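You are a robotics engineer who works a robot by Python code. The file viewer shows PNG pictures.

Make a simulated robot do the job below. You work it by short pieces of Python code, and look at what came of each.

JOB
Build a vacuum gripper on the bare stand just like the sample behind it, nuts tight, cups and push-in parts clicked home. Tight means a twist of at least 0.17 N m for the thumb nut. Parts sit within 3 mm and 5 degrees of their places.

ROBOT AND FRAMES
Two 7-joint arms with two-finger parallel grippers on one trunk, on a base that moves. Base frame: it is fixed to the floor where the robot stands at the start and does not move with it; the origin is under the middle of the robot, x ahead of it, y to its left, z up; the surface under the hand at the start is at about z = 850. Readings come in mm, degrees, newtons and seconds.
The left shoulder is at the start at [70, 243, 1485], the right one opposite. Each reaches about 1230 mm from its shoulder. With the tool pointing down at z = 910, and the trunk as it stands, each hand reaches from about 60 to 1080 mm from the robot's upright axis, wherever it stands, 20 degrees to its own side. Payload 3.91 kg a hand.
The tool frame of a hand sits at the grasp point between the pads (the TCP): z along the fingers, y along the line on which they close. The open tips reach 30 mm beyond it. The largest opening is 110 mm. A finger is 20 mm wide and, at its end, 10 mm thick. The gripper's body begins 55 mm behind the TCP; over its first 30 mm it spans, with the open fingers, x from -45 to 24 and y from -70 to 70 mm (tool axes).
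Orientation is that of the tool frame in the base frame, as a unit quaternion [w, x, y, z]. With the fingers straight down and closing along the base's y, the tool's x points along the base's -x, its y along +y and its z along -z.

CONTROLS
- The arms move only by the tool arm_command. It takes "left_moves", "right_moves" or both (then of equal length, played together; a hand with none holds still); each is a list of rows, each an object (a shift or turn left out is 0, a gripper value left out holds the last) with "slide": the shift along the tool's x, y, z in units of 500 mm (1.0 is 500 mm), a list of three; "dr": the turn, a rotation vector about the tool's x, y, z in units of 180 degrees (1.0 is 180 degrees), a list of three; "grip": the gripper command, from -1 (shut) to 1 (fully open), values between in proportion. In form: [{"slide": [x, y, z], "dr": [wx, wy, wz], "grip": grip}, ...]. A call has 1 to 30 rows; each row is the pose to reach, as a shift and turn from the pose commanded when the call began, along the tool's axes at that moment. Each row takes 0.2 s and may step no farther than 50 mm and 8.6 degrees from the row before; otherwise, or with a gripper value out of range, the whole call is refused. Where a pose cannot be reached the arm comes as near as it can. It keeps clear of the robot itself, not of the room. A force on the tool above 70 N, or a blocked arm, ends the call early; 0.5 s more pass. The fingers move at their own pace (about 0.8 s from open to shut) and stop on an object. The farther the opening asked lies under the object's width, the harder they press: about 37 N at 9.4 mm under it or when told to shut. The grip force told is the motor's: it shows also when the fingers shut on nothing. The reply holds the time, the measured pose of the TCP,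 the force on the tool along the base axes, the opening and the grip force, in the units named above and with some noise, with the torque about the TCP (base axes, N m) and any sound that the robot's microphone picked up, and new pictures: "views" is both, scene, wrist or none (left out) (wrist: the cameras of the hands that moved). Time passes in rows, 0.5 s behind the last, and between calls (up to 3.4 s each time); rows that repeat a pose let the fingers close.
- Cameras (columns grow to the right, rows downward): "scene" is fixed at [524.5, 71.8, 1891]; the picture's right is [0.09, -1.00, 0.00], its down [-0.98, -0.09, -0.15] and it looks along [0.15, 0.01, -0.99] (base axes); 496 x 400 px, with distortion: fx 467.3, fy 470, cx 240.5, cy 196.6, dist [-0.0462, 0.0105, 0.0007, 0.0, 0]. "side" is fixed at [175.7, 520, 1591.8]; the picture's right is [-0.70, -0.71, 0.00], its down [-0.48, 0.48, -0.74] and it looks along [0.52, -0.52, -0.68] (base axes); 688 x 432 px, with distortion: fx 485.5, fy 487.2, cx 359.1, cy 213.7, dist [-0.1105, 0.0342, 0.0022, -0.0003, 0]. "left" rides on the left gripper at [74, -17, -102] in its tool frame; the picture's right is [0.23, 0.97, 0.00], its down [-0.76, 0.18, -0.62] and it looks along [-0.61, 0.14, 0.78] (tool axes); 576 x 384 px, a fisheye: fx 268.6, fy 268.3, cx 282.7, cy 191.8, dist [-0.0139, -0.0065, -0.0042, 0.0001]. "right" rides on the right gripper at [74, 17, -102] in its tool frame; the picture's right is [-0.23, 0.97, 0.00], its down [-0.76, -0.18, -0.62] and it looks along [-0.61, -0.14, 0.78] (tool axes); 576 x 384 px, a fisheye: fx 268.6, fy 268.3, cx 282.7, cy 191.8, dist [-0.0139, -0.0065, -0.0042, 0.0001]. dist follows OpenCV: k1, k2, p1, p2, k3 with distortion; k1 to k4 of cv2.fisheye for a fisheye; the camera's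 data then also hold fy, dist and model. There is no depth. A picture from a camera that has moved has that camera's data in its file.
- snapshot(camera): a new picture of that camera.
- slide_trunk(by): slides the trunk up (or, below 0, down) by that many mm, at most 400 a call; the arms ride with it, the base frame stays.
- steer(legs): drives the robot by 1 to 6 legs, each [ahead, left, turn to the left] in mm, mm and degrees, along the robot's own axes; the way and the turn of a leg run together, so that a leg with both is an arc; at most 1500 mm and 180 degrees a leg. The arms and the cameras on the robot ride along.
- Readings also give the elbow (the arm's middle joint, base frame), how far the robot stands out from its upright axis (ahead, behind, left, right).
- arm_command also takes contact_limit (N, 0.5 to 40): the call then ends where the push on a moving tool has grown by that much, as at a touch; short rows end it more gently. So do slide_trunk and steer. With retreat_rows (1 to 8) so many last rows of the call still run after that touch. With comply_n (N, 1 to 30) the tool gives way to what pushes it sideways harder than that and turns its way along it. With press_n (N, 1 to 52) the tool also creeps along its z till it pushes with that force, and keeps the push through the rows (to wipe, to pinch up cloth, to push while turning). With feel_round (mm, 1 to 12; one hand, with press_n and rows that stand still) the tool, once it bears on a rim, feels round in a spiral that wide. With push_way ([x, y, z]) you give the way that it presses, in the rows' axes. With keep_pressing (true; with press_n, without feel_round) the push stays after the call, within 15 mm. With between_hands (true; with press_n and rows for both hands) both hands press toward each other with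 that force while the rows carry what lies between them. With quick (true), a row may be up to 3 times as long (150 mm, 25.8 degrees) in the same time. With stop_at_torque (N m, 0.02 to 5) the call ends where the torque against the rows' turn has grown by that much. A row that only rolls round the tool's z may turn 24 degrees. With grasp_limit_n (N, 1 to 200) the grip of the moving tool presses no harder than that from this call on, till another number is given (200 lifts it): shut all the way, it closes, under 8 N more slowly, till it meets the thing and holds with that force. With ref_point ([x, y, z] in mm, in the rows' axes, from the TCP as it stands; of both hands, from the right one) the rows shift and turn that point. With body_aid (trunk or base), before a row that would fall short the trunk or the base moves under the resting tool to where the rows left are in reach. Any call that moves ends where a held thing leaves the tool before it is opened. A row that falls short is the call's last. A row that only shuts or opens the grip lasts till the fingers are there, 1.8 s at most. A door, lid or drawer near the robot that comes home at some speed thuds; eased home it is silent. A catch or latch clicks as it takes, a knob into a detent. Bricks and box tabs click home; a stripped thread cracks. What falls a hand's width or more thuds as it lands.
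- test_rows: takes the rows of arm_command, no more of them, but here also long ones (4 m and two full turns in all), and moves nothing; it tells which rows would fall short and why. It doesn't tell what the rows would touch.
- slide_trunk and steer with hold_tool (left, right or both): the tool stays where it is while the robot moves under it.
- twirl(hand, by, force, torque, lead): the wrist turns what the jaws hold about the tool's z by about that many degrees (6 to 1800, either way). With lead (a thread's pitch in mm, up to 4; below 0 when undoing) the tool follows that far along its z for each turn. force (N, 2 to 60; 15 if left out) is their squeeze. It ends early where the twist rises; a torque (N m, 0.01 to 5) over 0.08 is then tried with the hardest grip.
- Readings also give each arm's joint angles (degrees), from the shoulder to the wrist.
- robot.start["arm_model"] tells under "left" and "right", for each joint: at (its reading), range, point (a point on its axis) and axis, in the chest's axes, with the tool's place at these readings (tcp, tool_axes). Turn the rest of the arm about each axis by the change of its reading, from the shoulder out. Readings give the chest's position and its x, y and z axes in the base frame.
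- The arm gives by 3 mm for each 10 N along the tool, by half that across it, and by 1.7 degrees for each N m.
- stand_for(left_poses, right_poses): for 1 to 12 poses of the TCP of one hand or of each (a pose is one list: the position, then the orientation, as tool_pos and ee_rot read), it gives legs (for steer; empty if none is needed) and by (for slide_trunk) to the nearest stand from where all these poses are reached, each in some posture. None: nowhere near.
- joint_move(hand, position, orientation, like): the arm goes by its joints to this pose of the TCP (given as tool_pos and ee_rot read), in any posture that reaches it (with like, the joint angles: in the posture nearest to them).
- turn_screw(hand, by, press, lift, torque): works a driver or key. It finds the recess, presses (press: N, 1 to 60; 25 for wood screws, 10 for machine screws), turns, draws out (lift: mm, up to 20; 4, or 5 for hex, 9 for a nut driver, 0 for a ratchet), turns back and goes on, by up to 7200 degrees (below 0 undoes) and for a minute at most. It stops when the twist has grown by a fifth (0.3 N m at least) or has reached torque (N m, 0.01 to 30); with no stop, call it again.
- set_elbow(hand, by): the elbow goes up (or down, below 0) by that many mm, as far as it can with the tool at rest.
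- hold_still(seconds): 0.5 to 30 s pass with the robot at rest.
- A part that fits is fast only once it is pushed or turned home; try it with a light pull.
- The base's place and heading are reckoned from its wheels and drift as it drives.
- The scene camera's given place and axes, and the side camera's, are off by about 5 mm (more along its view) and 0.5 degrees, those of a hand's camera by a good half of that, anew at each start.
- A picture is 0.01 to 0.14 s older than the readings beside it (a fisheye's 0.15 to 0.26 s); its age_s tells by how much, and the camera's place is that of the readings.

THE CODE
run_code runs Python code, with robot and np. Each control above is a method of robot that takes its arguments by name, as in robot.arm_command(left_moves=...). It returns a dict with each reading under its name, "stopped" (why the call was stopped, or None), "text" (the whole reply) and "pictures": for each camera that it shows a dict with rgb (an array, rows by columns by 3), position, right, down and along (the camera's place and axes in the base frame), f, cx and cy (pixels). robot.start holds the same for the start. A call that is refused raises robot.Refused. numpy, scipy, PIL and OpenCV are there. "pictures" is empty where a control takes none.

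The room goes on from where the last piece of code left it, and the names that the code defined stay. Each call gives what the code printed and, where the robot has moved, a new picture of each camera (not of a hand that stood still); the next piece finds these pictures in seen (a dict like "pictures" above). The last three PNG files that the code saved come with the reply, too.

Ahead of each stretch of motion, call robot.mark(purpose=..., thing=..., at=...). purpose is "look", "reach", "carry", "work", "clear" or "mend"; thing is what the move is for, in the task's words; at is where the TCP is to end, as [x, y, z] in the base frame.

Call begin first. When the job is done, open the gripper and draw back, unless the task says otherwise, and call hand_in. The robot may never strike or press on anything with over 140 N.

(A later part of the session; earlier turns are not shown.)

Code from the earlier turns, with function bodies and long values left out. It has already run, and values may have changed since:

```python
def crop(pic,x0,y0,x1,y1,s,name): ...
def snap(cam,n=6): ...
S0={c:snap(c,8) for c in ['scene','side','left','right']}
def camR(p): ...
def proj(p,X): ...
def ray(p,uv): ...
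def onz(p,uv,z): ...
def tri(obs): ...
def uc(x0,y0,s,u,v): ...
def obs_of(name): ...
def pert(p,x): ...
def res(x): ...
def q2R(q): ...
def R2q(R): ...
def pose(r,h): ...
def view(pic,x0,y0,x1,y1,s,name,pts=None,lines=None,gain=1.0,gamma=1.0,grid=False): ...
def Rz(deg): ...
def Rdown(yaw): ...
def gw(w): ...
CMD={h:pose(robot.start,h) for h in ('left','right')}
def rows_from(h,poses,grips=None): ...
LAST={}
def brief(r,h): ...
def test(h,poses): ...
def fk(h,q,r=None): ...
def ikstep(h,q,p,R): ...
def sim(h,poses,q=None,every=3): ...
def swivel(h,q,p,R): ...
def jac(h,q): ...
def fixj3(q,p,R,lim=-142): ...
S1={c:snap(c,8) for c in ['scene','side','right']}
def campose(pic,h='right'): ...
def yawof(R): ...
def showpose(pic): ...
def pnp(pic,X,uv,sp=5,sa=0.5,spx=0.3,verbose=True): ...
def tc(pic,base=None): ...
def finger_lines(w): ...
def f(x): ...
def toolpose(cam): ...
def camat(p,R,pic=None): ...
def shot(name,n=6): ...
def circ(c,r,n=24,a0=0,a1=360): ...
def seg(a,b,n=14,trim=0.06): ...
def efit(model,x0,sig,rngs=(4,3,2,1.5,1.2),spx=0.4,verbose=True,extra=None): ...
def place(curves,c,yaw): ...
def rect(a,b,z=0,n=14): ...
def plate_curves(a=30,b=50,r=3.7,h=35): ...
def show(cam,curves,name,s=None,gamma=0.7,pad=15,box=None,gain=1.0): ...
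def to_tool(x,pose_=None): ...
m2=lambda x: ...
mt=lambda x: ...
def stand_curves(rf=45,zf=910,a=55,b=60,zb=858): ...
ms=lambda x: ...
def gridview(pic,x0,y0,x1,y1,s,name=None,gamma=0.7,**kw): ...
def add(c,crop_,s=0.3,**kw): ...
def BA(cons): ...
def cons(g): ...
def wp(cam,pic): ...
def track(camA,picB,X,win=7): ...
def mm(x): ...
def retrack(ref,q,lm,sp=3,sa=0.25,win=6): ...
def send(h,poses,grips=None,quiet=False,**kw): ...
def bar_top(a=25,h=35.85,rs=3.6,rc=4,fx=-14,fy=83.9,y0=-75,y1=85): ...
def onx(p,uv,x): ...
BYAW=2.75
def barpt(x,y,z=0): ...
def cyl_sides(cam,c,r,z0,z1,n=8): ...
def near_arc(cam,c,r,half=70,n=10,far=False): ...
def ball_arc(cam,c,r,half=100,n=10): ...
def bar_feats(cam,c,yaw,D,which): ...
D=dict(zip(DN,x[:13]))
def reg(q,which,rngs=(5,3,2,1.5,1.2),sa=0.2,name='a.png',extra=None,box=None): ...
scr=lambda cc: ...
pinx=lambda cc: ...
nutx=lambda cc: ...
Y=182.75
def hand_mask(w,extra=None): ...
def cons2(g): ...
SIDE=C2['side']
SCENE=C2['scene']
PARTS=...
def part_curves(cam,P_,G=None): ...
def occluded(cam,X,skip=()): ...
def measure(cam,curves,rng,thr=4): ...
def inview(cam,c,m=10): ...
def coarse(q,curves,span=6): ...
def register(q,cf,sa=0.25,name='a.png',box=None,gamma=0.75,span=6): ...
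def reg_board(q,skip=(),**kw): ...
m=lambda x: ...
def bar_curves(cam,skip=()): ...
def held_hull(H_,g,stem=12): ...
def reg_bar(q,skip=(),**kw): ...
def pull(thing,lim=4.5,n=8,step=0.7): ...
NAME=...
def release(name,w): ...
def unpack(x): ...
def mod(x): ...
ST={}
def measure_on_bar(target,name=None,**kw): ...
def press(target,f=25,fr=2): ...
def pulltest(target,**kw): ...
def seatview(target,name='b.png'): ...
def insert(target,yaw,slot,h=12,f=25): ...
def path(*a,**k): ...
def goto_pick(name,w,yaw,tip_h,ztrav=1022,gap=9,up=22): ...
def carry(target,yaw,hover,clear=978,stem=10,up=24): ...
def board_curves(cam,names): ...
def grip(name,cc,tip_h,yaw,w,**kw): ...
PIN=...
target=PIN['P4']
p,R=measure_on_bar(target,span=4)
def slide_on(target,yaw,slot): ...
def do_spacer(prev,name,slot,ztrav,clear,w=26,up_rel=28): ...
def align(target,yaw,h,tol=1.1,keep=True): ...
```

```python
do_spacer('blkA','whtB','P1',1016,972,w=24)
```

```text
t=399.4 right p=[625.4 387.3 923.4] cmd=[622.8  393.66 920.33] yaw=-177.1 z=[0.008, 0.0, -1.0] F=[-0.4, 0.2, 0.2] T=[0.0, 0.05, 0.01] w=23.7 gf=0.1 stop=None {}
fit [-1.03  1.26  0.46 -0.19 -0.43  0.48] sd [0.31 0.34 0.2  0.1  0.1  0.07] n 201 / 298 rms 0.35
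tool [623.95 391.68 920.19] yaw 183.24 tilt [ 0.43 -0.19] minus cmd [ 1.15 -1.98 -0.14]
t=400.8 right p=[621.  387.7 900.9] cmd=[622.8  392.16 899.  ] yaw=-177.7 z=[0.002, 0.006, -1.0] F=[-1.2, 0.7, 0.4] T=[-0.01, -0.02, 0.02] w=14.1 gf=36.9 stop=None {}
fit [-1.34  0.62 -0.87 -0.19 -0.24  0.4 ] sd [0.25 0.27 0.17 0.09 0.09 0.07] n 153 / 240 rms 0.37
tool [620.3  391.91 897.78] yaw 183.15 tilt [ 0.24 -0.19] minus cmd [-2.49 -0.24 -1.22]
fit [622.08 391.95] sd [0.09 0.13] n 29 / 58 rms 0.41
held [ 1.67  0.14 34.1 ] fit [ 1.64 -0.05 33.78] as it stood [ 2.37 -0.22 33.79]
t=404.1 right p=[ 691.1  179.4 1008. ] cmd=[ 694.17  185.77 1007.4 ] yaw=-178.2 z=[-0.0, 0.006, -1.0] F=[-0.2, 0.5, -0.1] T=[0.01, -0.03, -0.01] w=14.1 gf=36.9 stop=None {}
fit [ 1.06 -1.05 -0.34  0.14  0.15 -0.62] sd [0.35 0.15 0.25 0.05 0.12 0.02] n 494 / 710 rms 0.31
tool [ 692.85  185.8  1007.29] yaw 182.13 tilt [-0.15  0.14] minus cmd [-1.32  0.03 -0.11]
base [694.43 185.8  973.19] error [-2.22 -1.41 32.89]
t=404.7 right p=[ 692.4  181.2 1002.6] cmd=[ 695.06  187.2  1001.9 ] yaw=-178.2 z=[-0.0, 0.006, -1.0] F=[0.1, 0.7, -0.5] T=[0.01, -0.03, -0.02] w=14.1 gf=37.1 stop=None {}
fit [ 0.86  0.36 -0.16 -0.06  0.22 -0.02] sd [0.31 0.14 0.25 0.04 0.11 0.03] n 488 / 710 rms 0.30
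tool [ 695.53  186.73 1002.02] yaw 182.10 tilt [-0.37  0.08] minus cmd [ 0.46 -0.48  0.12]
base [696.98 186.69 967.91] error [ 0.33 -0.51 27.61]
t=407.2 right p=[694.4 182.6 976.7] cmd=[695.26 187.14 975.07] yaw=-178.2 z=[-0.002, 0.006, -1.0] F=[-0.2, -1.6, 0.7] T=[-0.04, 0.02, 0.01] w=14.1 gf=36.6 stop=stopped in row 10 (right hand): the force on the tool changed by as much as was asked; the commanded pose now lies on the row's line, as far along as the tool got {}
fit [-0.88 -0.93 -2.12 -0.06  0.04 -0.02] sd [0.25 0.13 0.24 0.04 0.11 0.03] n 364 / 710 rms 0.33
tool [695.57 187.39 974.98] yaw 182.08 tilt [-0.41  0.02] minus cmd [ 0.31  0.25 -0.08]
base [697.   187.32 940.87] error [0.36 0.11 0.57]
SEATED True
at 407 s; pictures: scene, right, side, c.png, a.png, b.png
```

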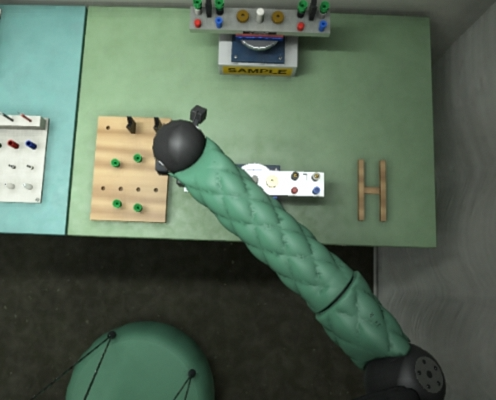

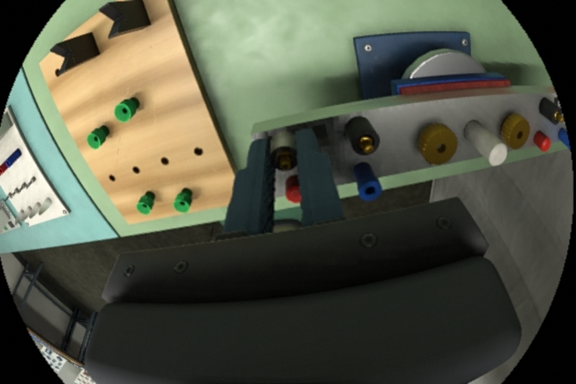

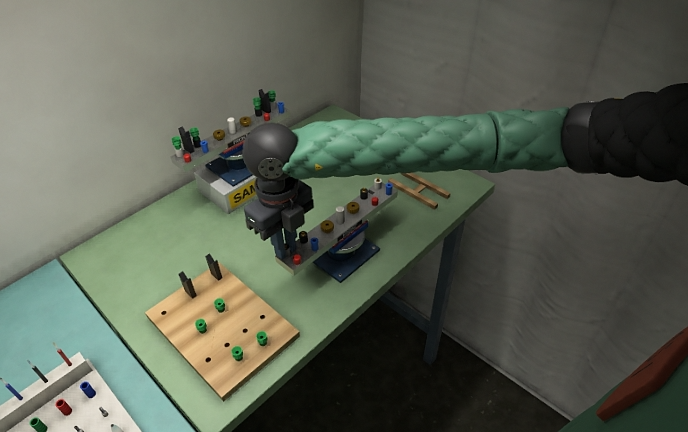

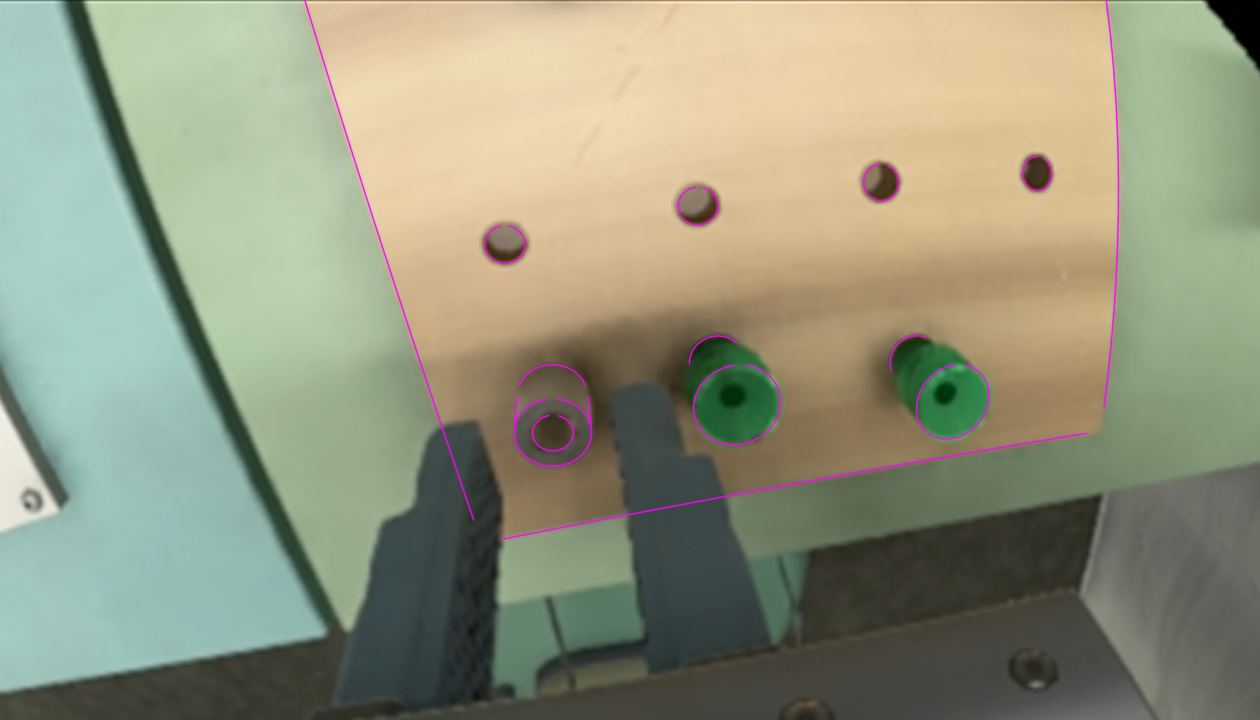

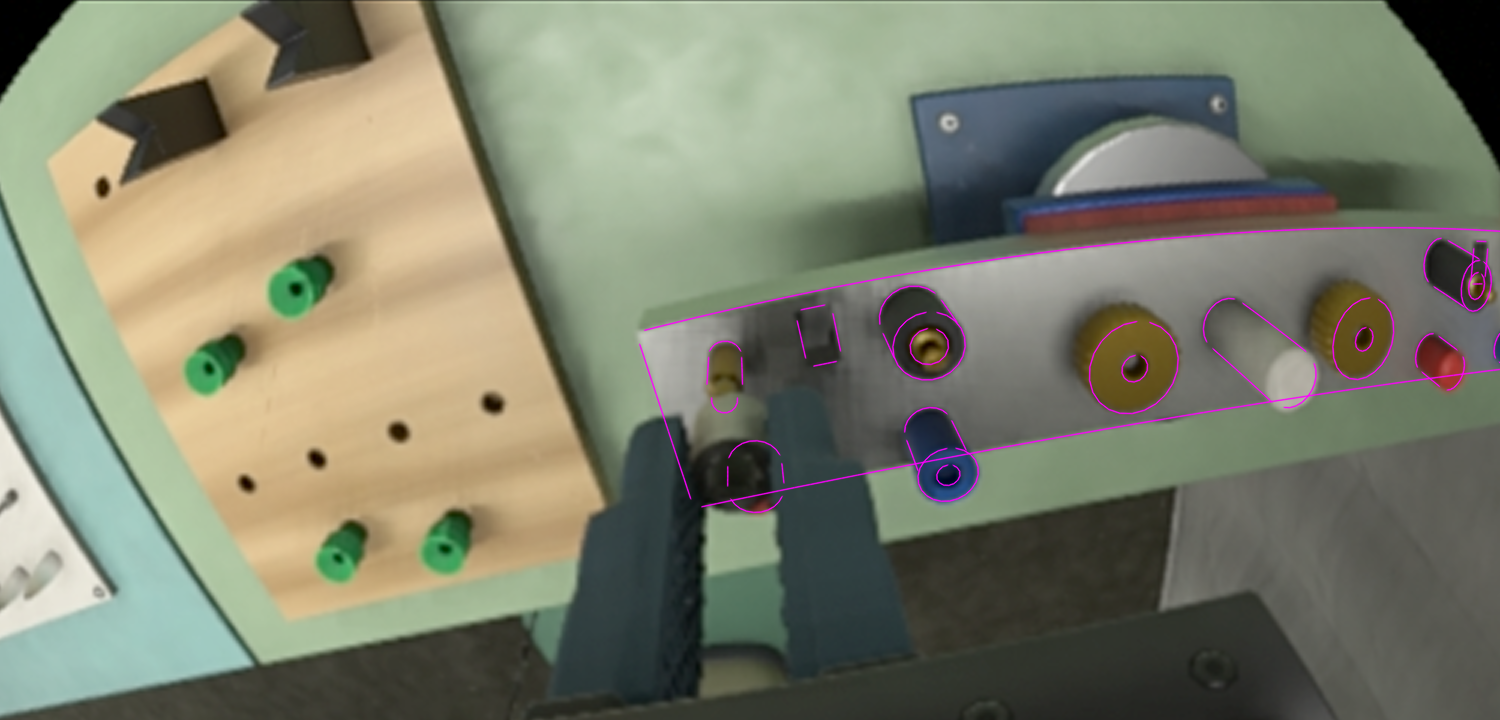

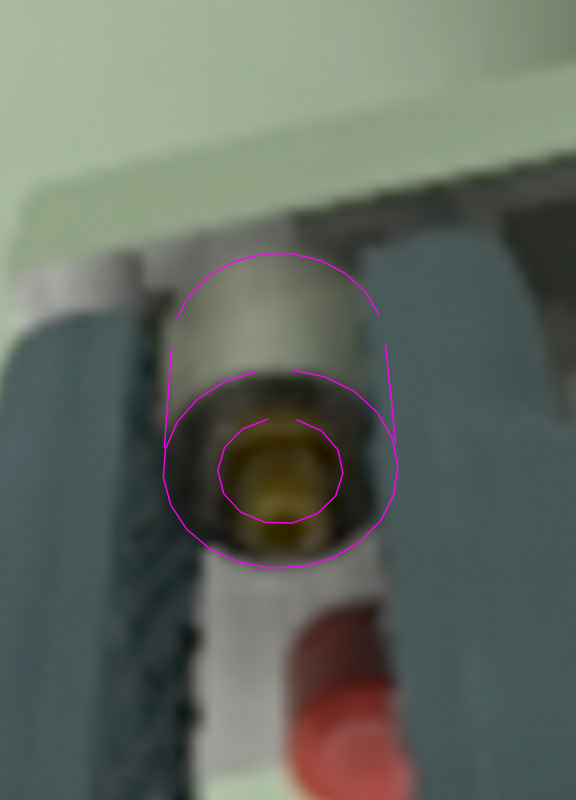

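```python
sq=wp(SIDE,S1['side'])
def sample_model(cam,x):
    c=x[:3]; R=Rz(x[3]); W=lambda a,b,z=0:c+R@np.array([a,b,z]); out=[]
    for t,a,b,z in [('peg',0,0,0),('nut',0,36,0),('nut',0,-36,0),('red',-15.9,127.9,0),('blu',-15.9,83.9,0),('red',-15.9,-83.9,0),('blu',-15.9,-127.9,0),
                    ('sp',14.1,83.9,0),('sp',14.1,-83.9,0),('sp',14.1,127.9,0),('sp',14.1,-127.9,0)]+[('cup',14.1,y,17.6) for y in (127.9,83.9,-83.9,-127.9)]:
        out+=part_curves(cam,dict(t=t,c=W(a,b,z)))
    for y in (105.9,-105.9): out+=part_curves(cam,dict(t='vb',c=W(14.1,y),yaw=x[3]))
    return out
pegtop=tri([(SIDE,uc(160,75,7,496,312)),(SCENE,uc(170,0,5,451,58))])[0]; print(pegtop)
cq=wp(SCENE,S0['scene'])
xs_=efit(lambda x:[(sq,sample_model(sq,x)),(cq,sample_model(cq,x))],np.r_[pegtop-[0,0,32.4],2.9],[2,2,2,1],rngs=(1.5,1.2,1))
view(sq,165,85,295,170,10,'a.png',lines=sample_model(sq,xs_),gamma=0.6)
```

```text
[1015.5    75.09 1032.25]
fit [1016.64   74.21  999.75    2.86] sd [0.1  0.05 0.1  0.03] n 1234 / 1504 rms 0.34
at 407 s; pictures: a.png
```

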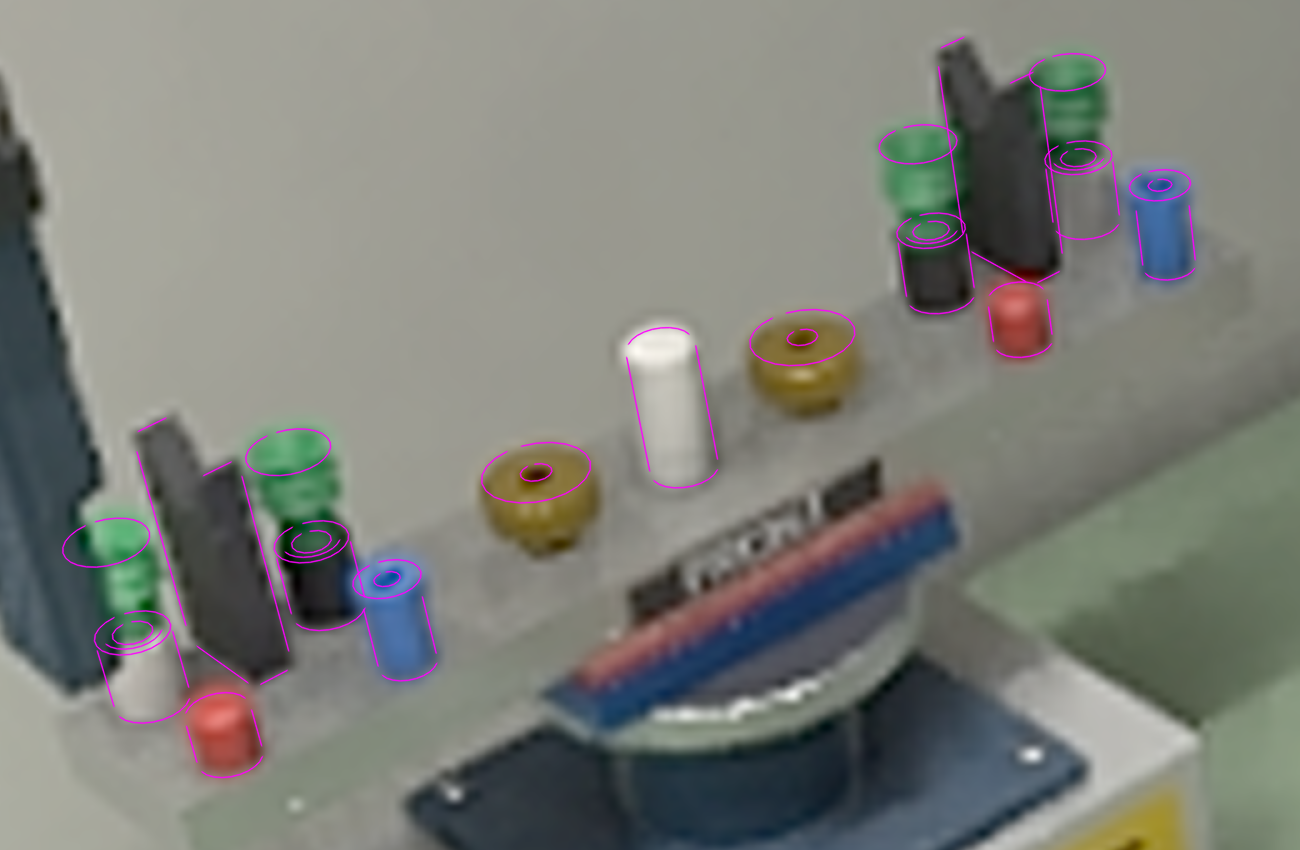

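```python
SLOT={'SL':barpt(D['sx'],D['sy']),'SR':barpt(D['sx'],-D['sy'])}
def held_hull(H_,g,stem=12):
    if 'a' in g:
        B=lambda a,b,z0,z1:np.array([H_+[x,y,z] for x in(-a,a) for y in (-b,b) for z in (z0,z1)])
        return [B(13,5.5,0,-g['H']),B(7.5,4.5,0,stem)]
    R_=max(g.get('R',0),g.get('Rt',0))+0.5
    return [np.vstack([circ(H_,R_),circ(H_-[0,0,g['H']],R_)]),np.vstack([circ(H_,4.5),circ(H_+[0,0,stem],4.5)])]
release('whtB',23)
cc=goto_pick('v1',22,Y,30,ztrav=1012,up=28,gap=7)
r=grip('v1',cc,30,Y,22)
if 7<ST['w']<11: carry(SLOT['SR'],Y,19,clear=978,stem=12,up=28)
```

```text
t=410.4 right p=[800.5 340.7 955.5] cmd=[802.37 344.2  953.05] yaw=-177.6 z=[0.004, 0.004, -1.0] F=[0.2, 0.5, -1.5] T=[-0.05, 0.03, -0.01] w=22.7 gf=0.2 stop=None {}
fit [-0.03  0.79 -0.44 -0.01 -0.18 -0.01] sd [0.25 0.27 0.18 0.07 0.08 0.05] n 166 / 420 rms 0.19
tool [799.67 345.72 952.38] yaw 182.74 tilt [ 0.18 -0.01] minus cmd [-2.71  1.52 -0.68]
t=412.1 right p=[804.2 336.  926. ] cmd=[802.37 342.7  924.  ] yaw=-177.6 z=[0.002, 0.004, -1.0] F=[-0.4, 1.1, -0.1] T=[0.05, 0.0, 0.02] w=9.3 gf=36.7 stop=None {}
fit [ 0.06  0.16 -1.    0.   -0.14 -0.02] sd [0.36 0.37 0.2  0.1  0.13 0.06] n 104 / 286 rms 0.18
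tool [803.44 341.39 924.82] yaw 182.73 tilt [0.14 0.  ] minus cmd [ 1.07 -1.31  0.82]
fit [802.08 341.78   2.89] sd [0.1  0.19 0.9 ] n 20 / 46 rms 0.28
held [-1.58 -0.06 61.13] fit [-1.48 -0.46 60.82] as it stood [-1.15 -1.36 60.82]
t=416.6 right p=[ 707.7  -52.2 1021.5] cmd=[ 708.65  -47.75 1020.43] yaw=-177.7 z=[-0.0, 0.006, -1.0] F=[0.2, -0.3, -0.1] T=[-0.01, 0.0, 0.0] w=9.2 gf=37.2 stop=None {}
fit [ 0.95  1.39  0.66 -0.43  0.2   0.09] sd [0.37 0.2  0.3  0.05 0.12 0.03] n 482 / 736 rms 0.31
tool [ 711.47  -45.77 1021.26] yaw 182.84 tilt [-0.2  -0.43] minus cmd [2.82 1.98 0.83]
base [709.68 -46.25 960.14] error [ 1.81  0.02 19.84]
at 417 s; pictures: scene, right, side, c.png, a.png, b.png
```

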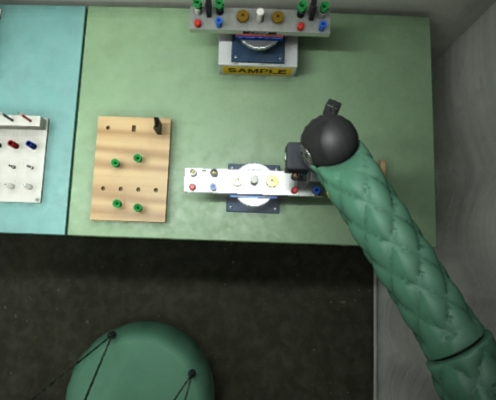

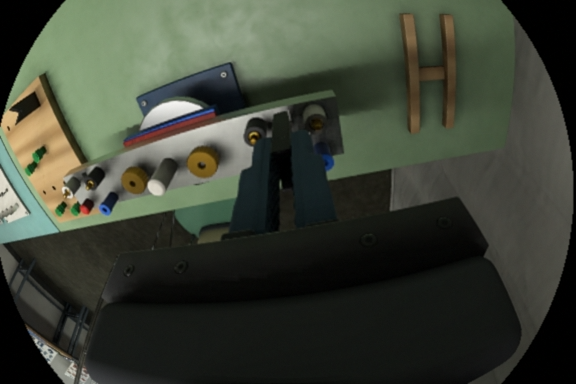

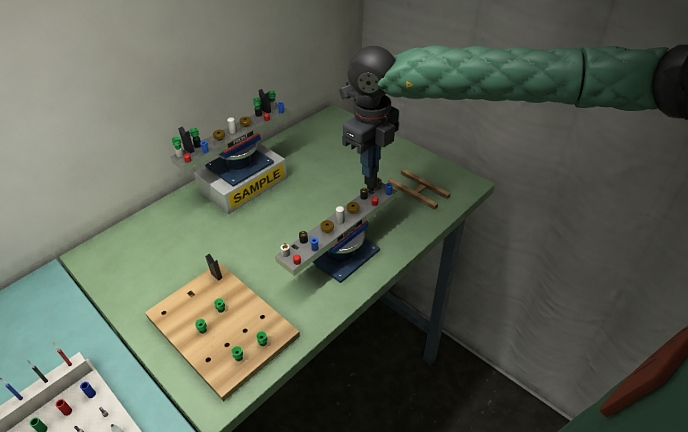

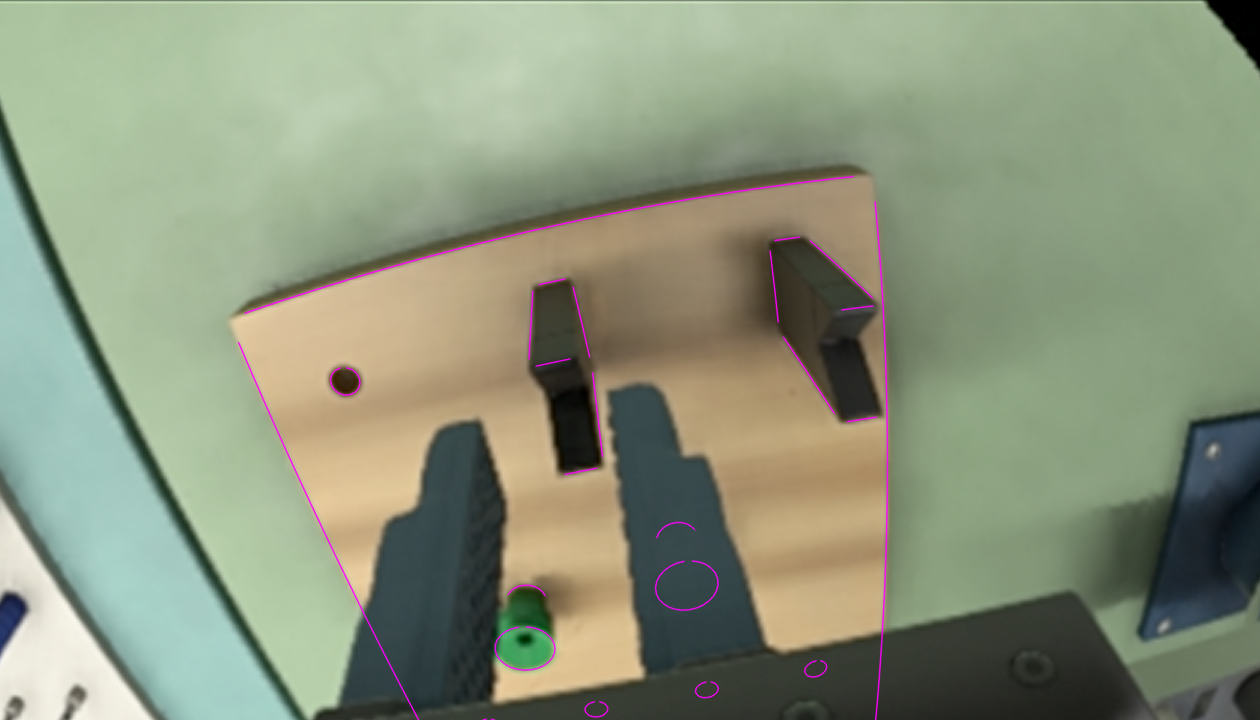

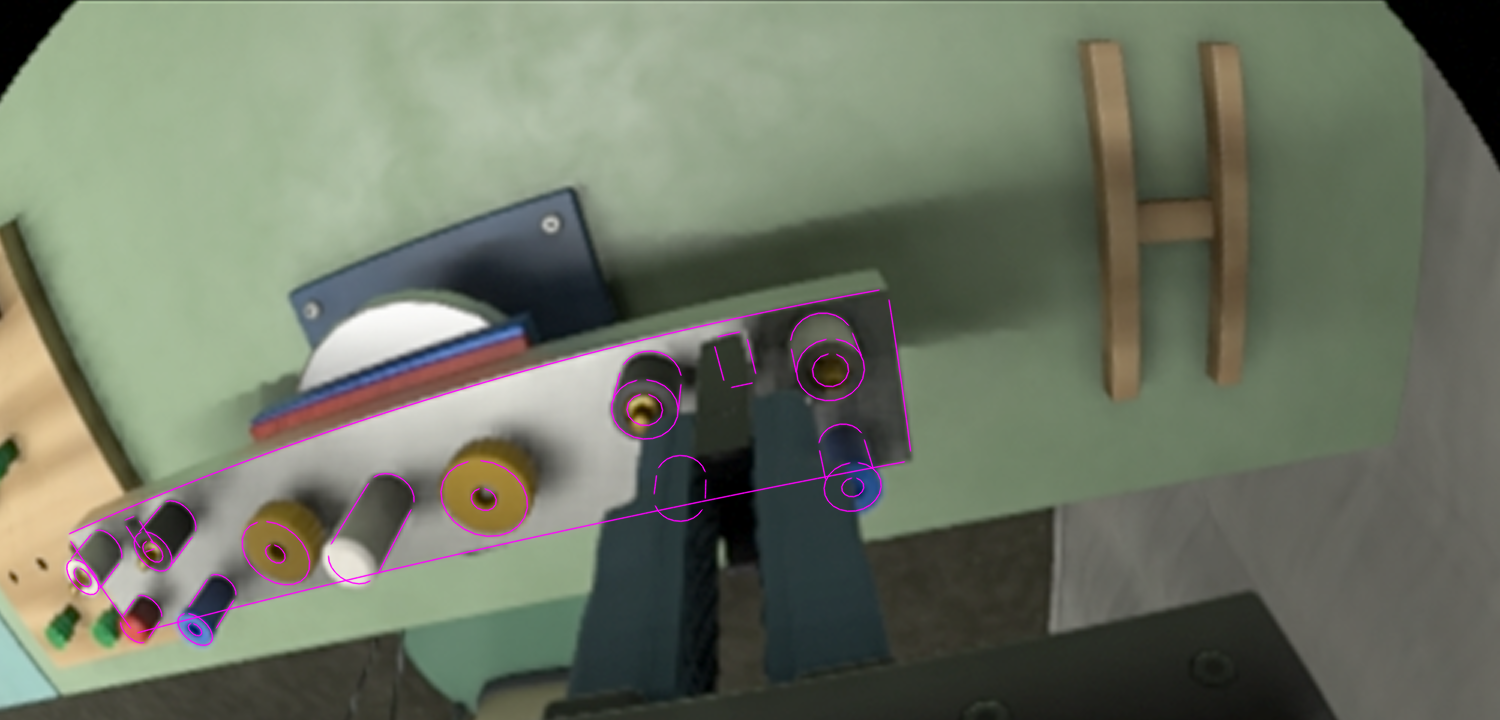

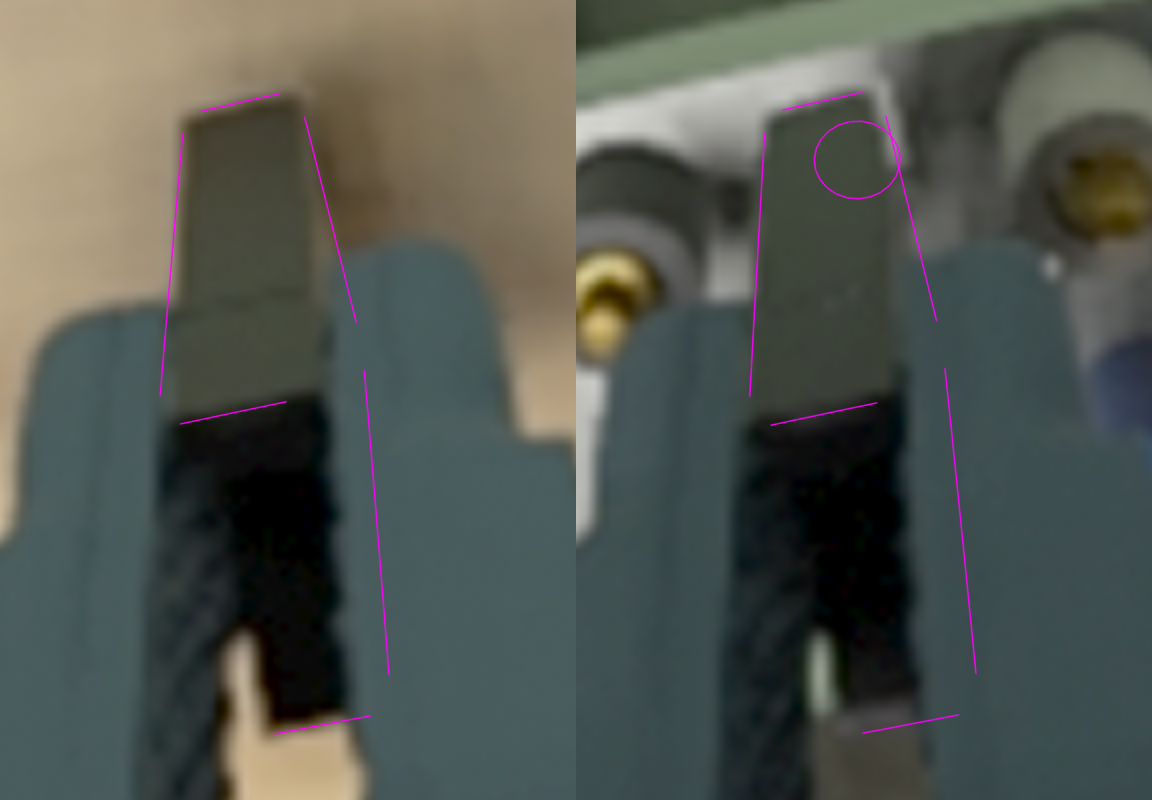

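```python
ST['held']=ST['held']+[0,-0.2,0]
ok=insert(SLOT['SR'],Y,'SR',h=14); print(ok)
if ok: PARTS['v1']['yaw']=BYAW
```

```text
t=417.3 right p=[ 705.1  -51.8 1014.3] cmd=[ 709.66  -45.99 1015.43] yaw=-177.6 z=[-0.0, 0.004, -1.0] F=[-0.9, -0.8, 0.9] T=[0.02, 0.03, -0.01] w=9.2 gf=37.1 stop=None {}
fit [-0.63  0.37 -1.19  0.03 -0.03  0.01] sd [0.35 0.19 0.28 0.05 0.12 0.03] n 473 / 736 rms 0.32
tool [ 709.83  -45.57 1016.21] yaw 182.85 tilt [-0.17 -0.4 ] minus cmd [0.16 0.42 0.78]
base [708.05 -45.81 955.08] error [ 0.19  0.46 14.78]
t=420.0 right p=[ 707.2  -51.2 1002. ] cmd=[ 709.83  -45.57 1000.4 ] yaw=-177.6 z=[-0.002, -0.002, -1.0] F=[-0.6, 0.8, 4.5] T=[0.09, 0.02, 0.0] w=9.2 gf=37.0 stop=stopped in row 2 (right hand): it sank and bears again, or is held from two sides; the commanded pose is now the measured one {}
   | the right tool went since the first touch: [0.9, 0.1, -10.1]
fit [ 0.51  1.41  0.6  -0.45  0.01  0.02] sd [0.33 0.17 0.27 0.05 0.12 0.03] n 451 / 736 rms 0.32
tool [ 710.82  -45.27 1002.91] yaw 182.87 tilt [-0.18 -0.85] minus cmd [0.99 0.3  2.51]
base [709.04 -46.   941.79] error [1.18 0.27 1.49]
False
at 420 s; pictures: scene, right, side, b.png
```

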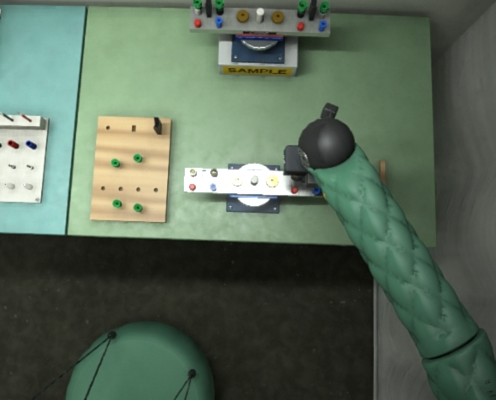

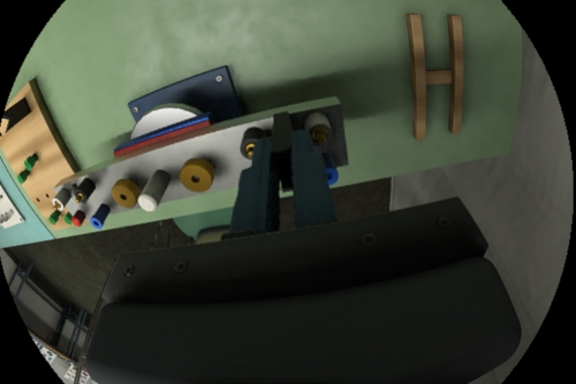

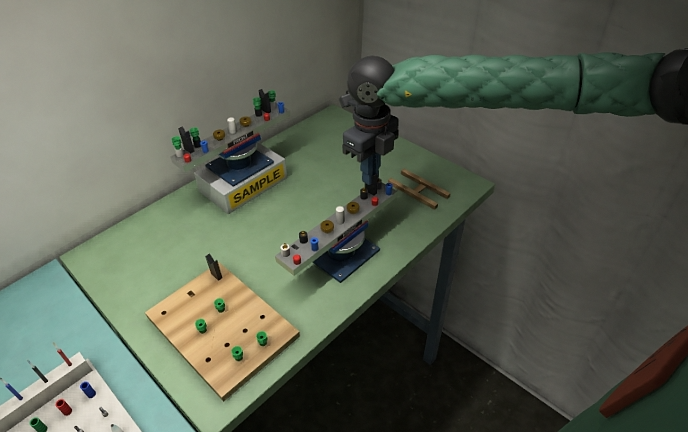

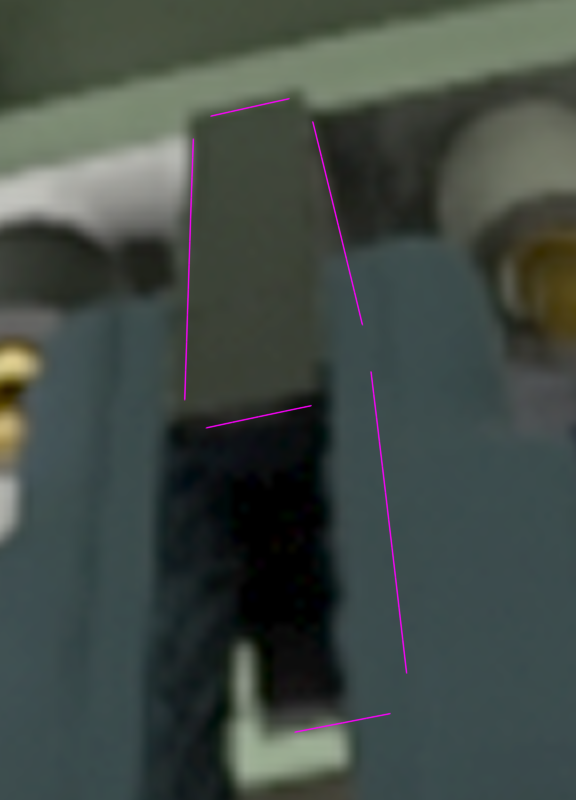

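```python
ok=pulltest(SLOT['SR'],n=6); print(LAST['r']['text'].split('right_tool_pos')[1][:200])
```

```text
t=421.3 right p=[ 706.6  -53.1 1005.1] cmd=[ 710.82  -45.27 1007.11] yaw=-177.6 z=[0.0, 0.0, -1.0] F=[-0.5, 1.8, -1.3] T=[0.12, 0.06, 0.0] w=9.2 gf=36.9 stop=None {}
None
fit [-0.45  0.29  0.94 -0.08 -0.28  0.04] sd [0.34 0.18 0.28 0.05 0.12 0.03] n 452 / 736 rms 0.32
tool [ 710.63  -45.45 1005.68] yaw 182.91 tilt [ 0.1  -0.94] minus cmd [-0.2  -0.18 -1.44]
base [709.14 -46.27 944.54] error [ 1.28 -0.    4.24]
LOOSE?
: [706.6, -53.1, 1005.1]
right_ee_rot: [0.0, 1.0, 0.021, 0.0]
right_force: [-0.5, 1.8, -1.3]
right_torque: [0.12, 0.06, 0.0]
right_grip_width: 9.2
right_finger_force: 36.9
right_joint angles: [37.7, 5
at 421 s; pictures: scene, side
```

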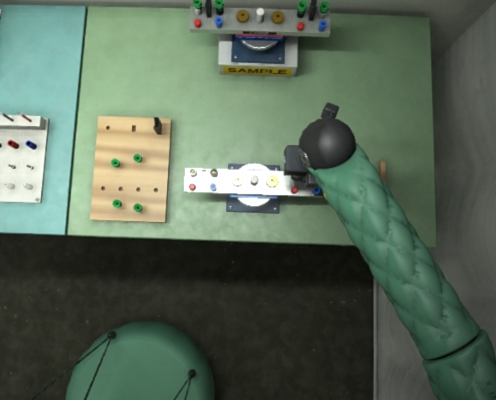

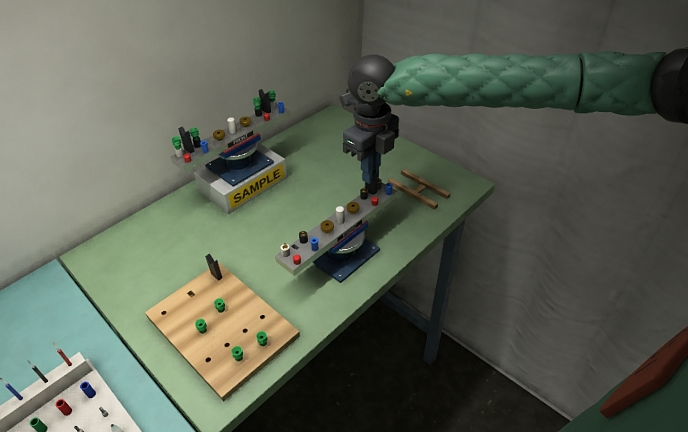

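```python
target=SLOT['SR']; p,R=CMD['right']; b=p+R@ST['held']+[-0.2,0.15,0.8]; Rt=Rdown(Y)
robot.mark(purpose='work',thing='black V-block',at=list(map(float,target-Rt@ST['held'])))
r=send('right',[(b-Rt@ST['held'],Rt)])
r=send('right',[CMD['right']]*7,press_n=40)
p,R=measure_on_bar(target,span=4); CMD['right']=(p,R); seatview(target)
print(r['text'].split('right_tool_pos')[1][:260])
```

```text
t=421.9 right p=[ 707.1  -54.  1007.2] cmd=[ 710.54  -46.3  1006.48] yaw=-177.7 z=[0.004, 0.014, -1.0] F=[-0.8, -0.5, -0.1] T=[-0.01, 0.08, 0.01] w=9.2 gf=37.5 stop=None {}
t=423.5 right p=[707.1 -52.9 998.8] cmd=[710.54 -46.3  997.2 ] yaw=-177.7 z=[0.01, 0.012, -1.0] F=[-6.5, 0.1, 35.7] T=[-0.07, 0.1, -0.04] w=8.9 gf=37.1 stop=None {}
fit [-0.58  0.25  1.71 -0.09 -0.44  0.08] sd [0.33 0.17 0.28 0.05 0.12 0.03] n 439 / 736 rms 0.31
tool [ 711.25  -45.82 1000.32] yaw 182.84 tilt [ 0.44 -0.08] minus cmd [0.72 0.48 3.12]
base [710.13 -45.73 939.17] error [ 2.27  0.54 -1.13]
: [707.1, -52.9, 998.8]
right_ee_rot: [-0.006, 1.0, 0.02, 0.005]
right_force: [-6.5, 0.1, 35.7]
right_mean force: [-4.33, -0.22, 25.07]
right_torque: [-0.07, 0.1, -0.04]
right_grip_width: 8.9
right_finger_force: 37.1
right_joint angles: [37.2, 59.2, -52.9, 99.
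at 424 s; pictures: scene, right, side, b.png
```

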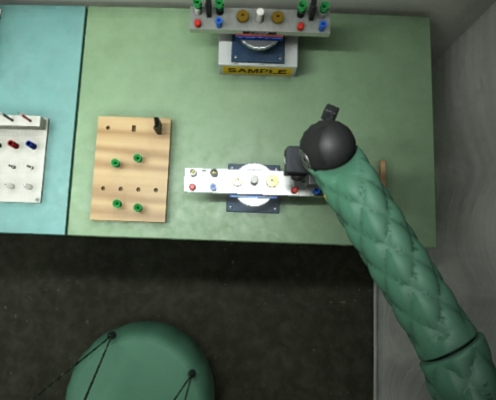

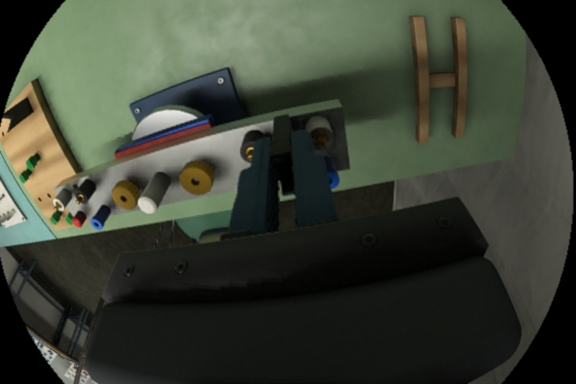

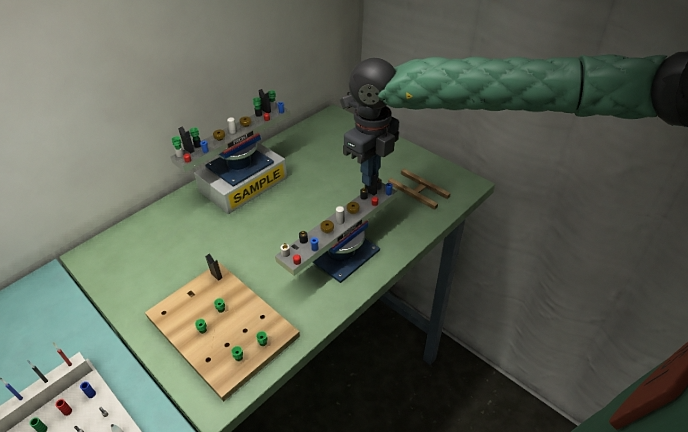

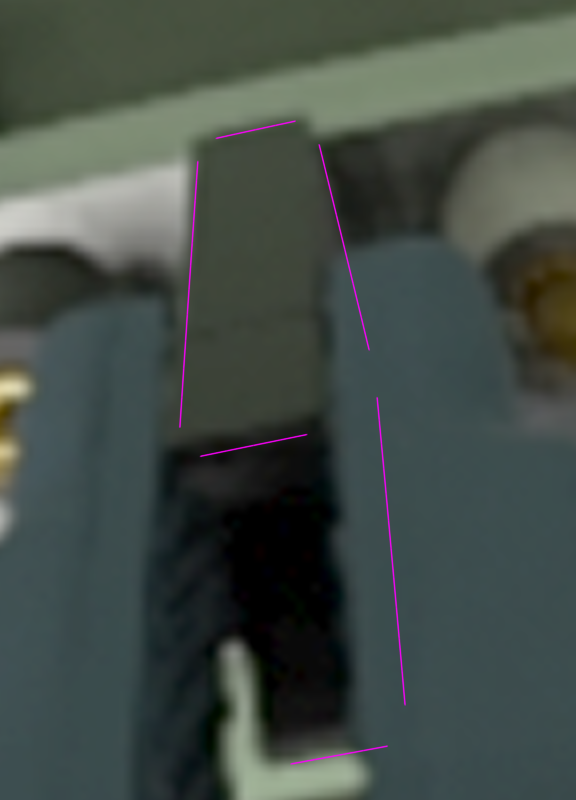

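```python
PARTS['v1'].update(on='bar',c=SLOT['SR'],slot='SR',yaw=BYAW)
_bc=board_curves
def board_curves(cam,names):
    out=_bc(cam,names)
    return out
release('v1',19)
cc=goto_pick('v2',22,Y,30,ztrav=1042,up=30,gap=7)
r=grip('v2',cc,30,Y,22); ST['held']=ST['held']+[-0.5,-0.2,0]
if 7<ST['w']<11: carry(SLOT['SL'],Y,19,clear=976,stem=11,up=28)
```

```text
t=429.0 right p=[806.  277.2 941.9] cmd=[805.3  284.46 953.05] yaw=-177.8 z=[-0.002, 0.016, -1.0] F=[0.0, 0.5, -0.4] T=[0.0, 0.0, -0.01] w=22.1 gf=0.1 stop=None {}
fit [ -4.55  -1.94 -12.24   0.62   0.    -0.11] sd [0.39 0.32 0.31 0.1  0.12 0.06] n 104 / 302 rms 0.18
tool [806.01 283.8  938.96] yaw 182.64 tilt [-0.    0.62] minus cmd [  0.72  -0.66 -14.09]
t=430.5 right p=[804.2 275.7 927.1] cmd=[805.3  282.96 924.  ] yaw=-177.7 z=[-0.004, 0.004, -1.0] F=[0.1, 0.7, -0.4] T=[0.04, -0.02, 0.04] w=9.2 gf=37.4 stop=None {}
fit [ 0.2  -0.45 -0.81  0.02 -0.01 -0.03] sd [0.39 0.67 0.58 0.19 0.14 0.07] n 65 / 224 rms 0.12
tool [803.28 281.84 925.18] yaw 182.72 tilt [0.01 0.02] minus cmd [-2.02 -1.12  1.18]
fit [804.97 282.28   2.46] sd [0.1  0.15 0.8 ] n 23 / 46 rms 0.28
held [ 1.6   0.   61.49] fit [ 1.69 -0.34 61.18] as it stood [ 2.05 -1.   61.18]
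t=433.0 right p=[ 696.4  156.5 1022.8] cmd=[ 695.81  163.47 1020.79] yaw=-177.7 z=[-0.004, 0.004, -1.0] F=[-0.2, 0.1, -0.5] T=[-0.03, 0.03, -0.01] w=9.3 gf=37.6 stop=None {}
fit [ 2.41 -0.7   0.79  0.17  0.44 -0.19] sd [0.3  0.2  0.21 0.05 0.1  0.03] n 470 / 758 rms 0.30
tool [ 698.21  162.59 1024.21] yaw 182.56 tilt [-0.44  0.17] minus cmd [ 2.4  -0.88  3.41]
base [698.83 163.02 962.71] error [ 1.13 -2.2  22.41]
at 433 s; pictures: scene, right, side, c.png, a.png, b.png
```

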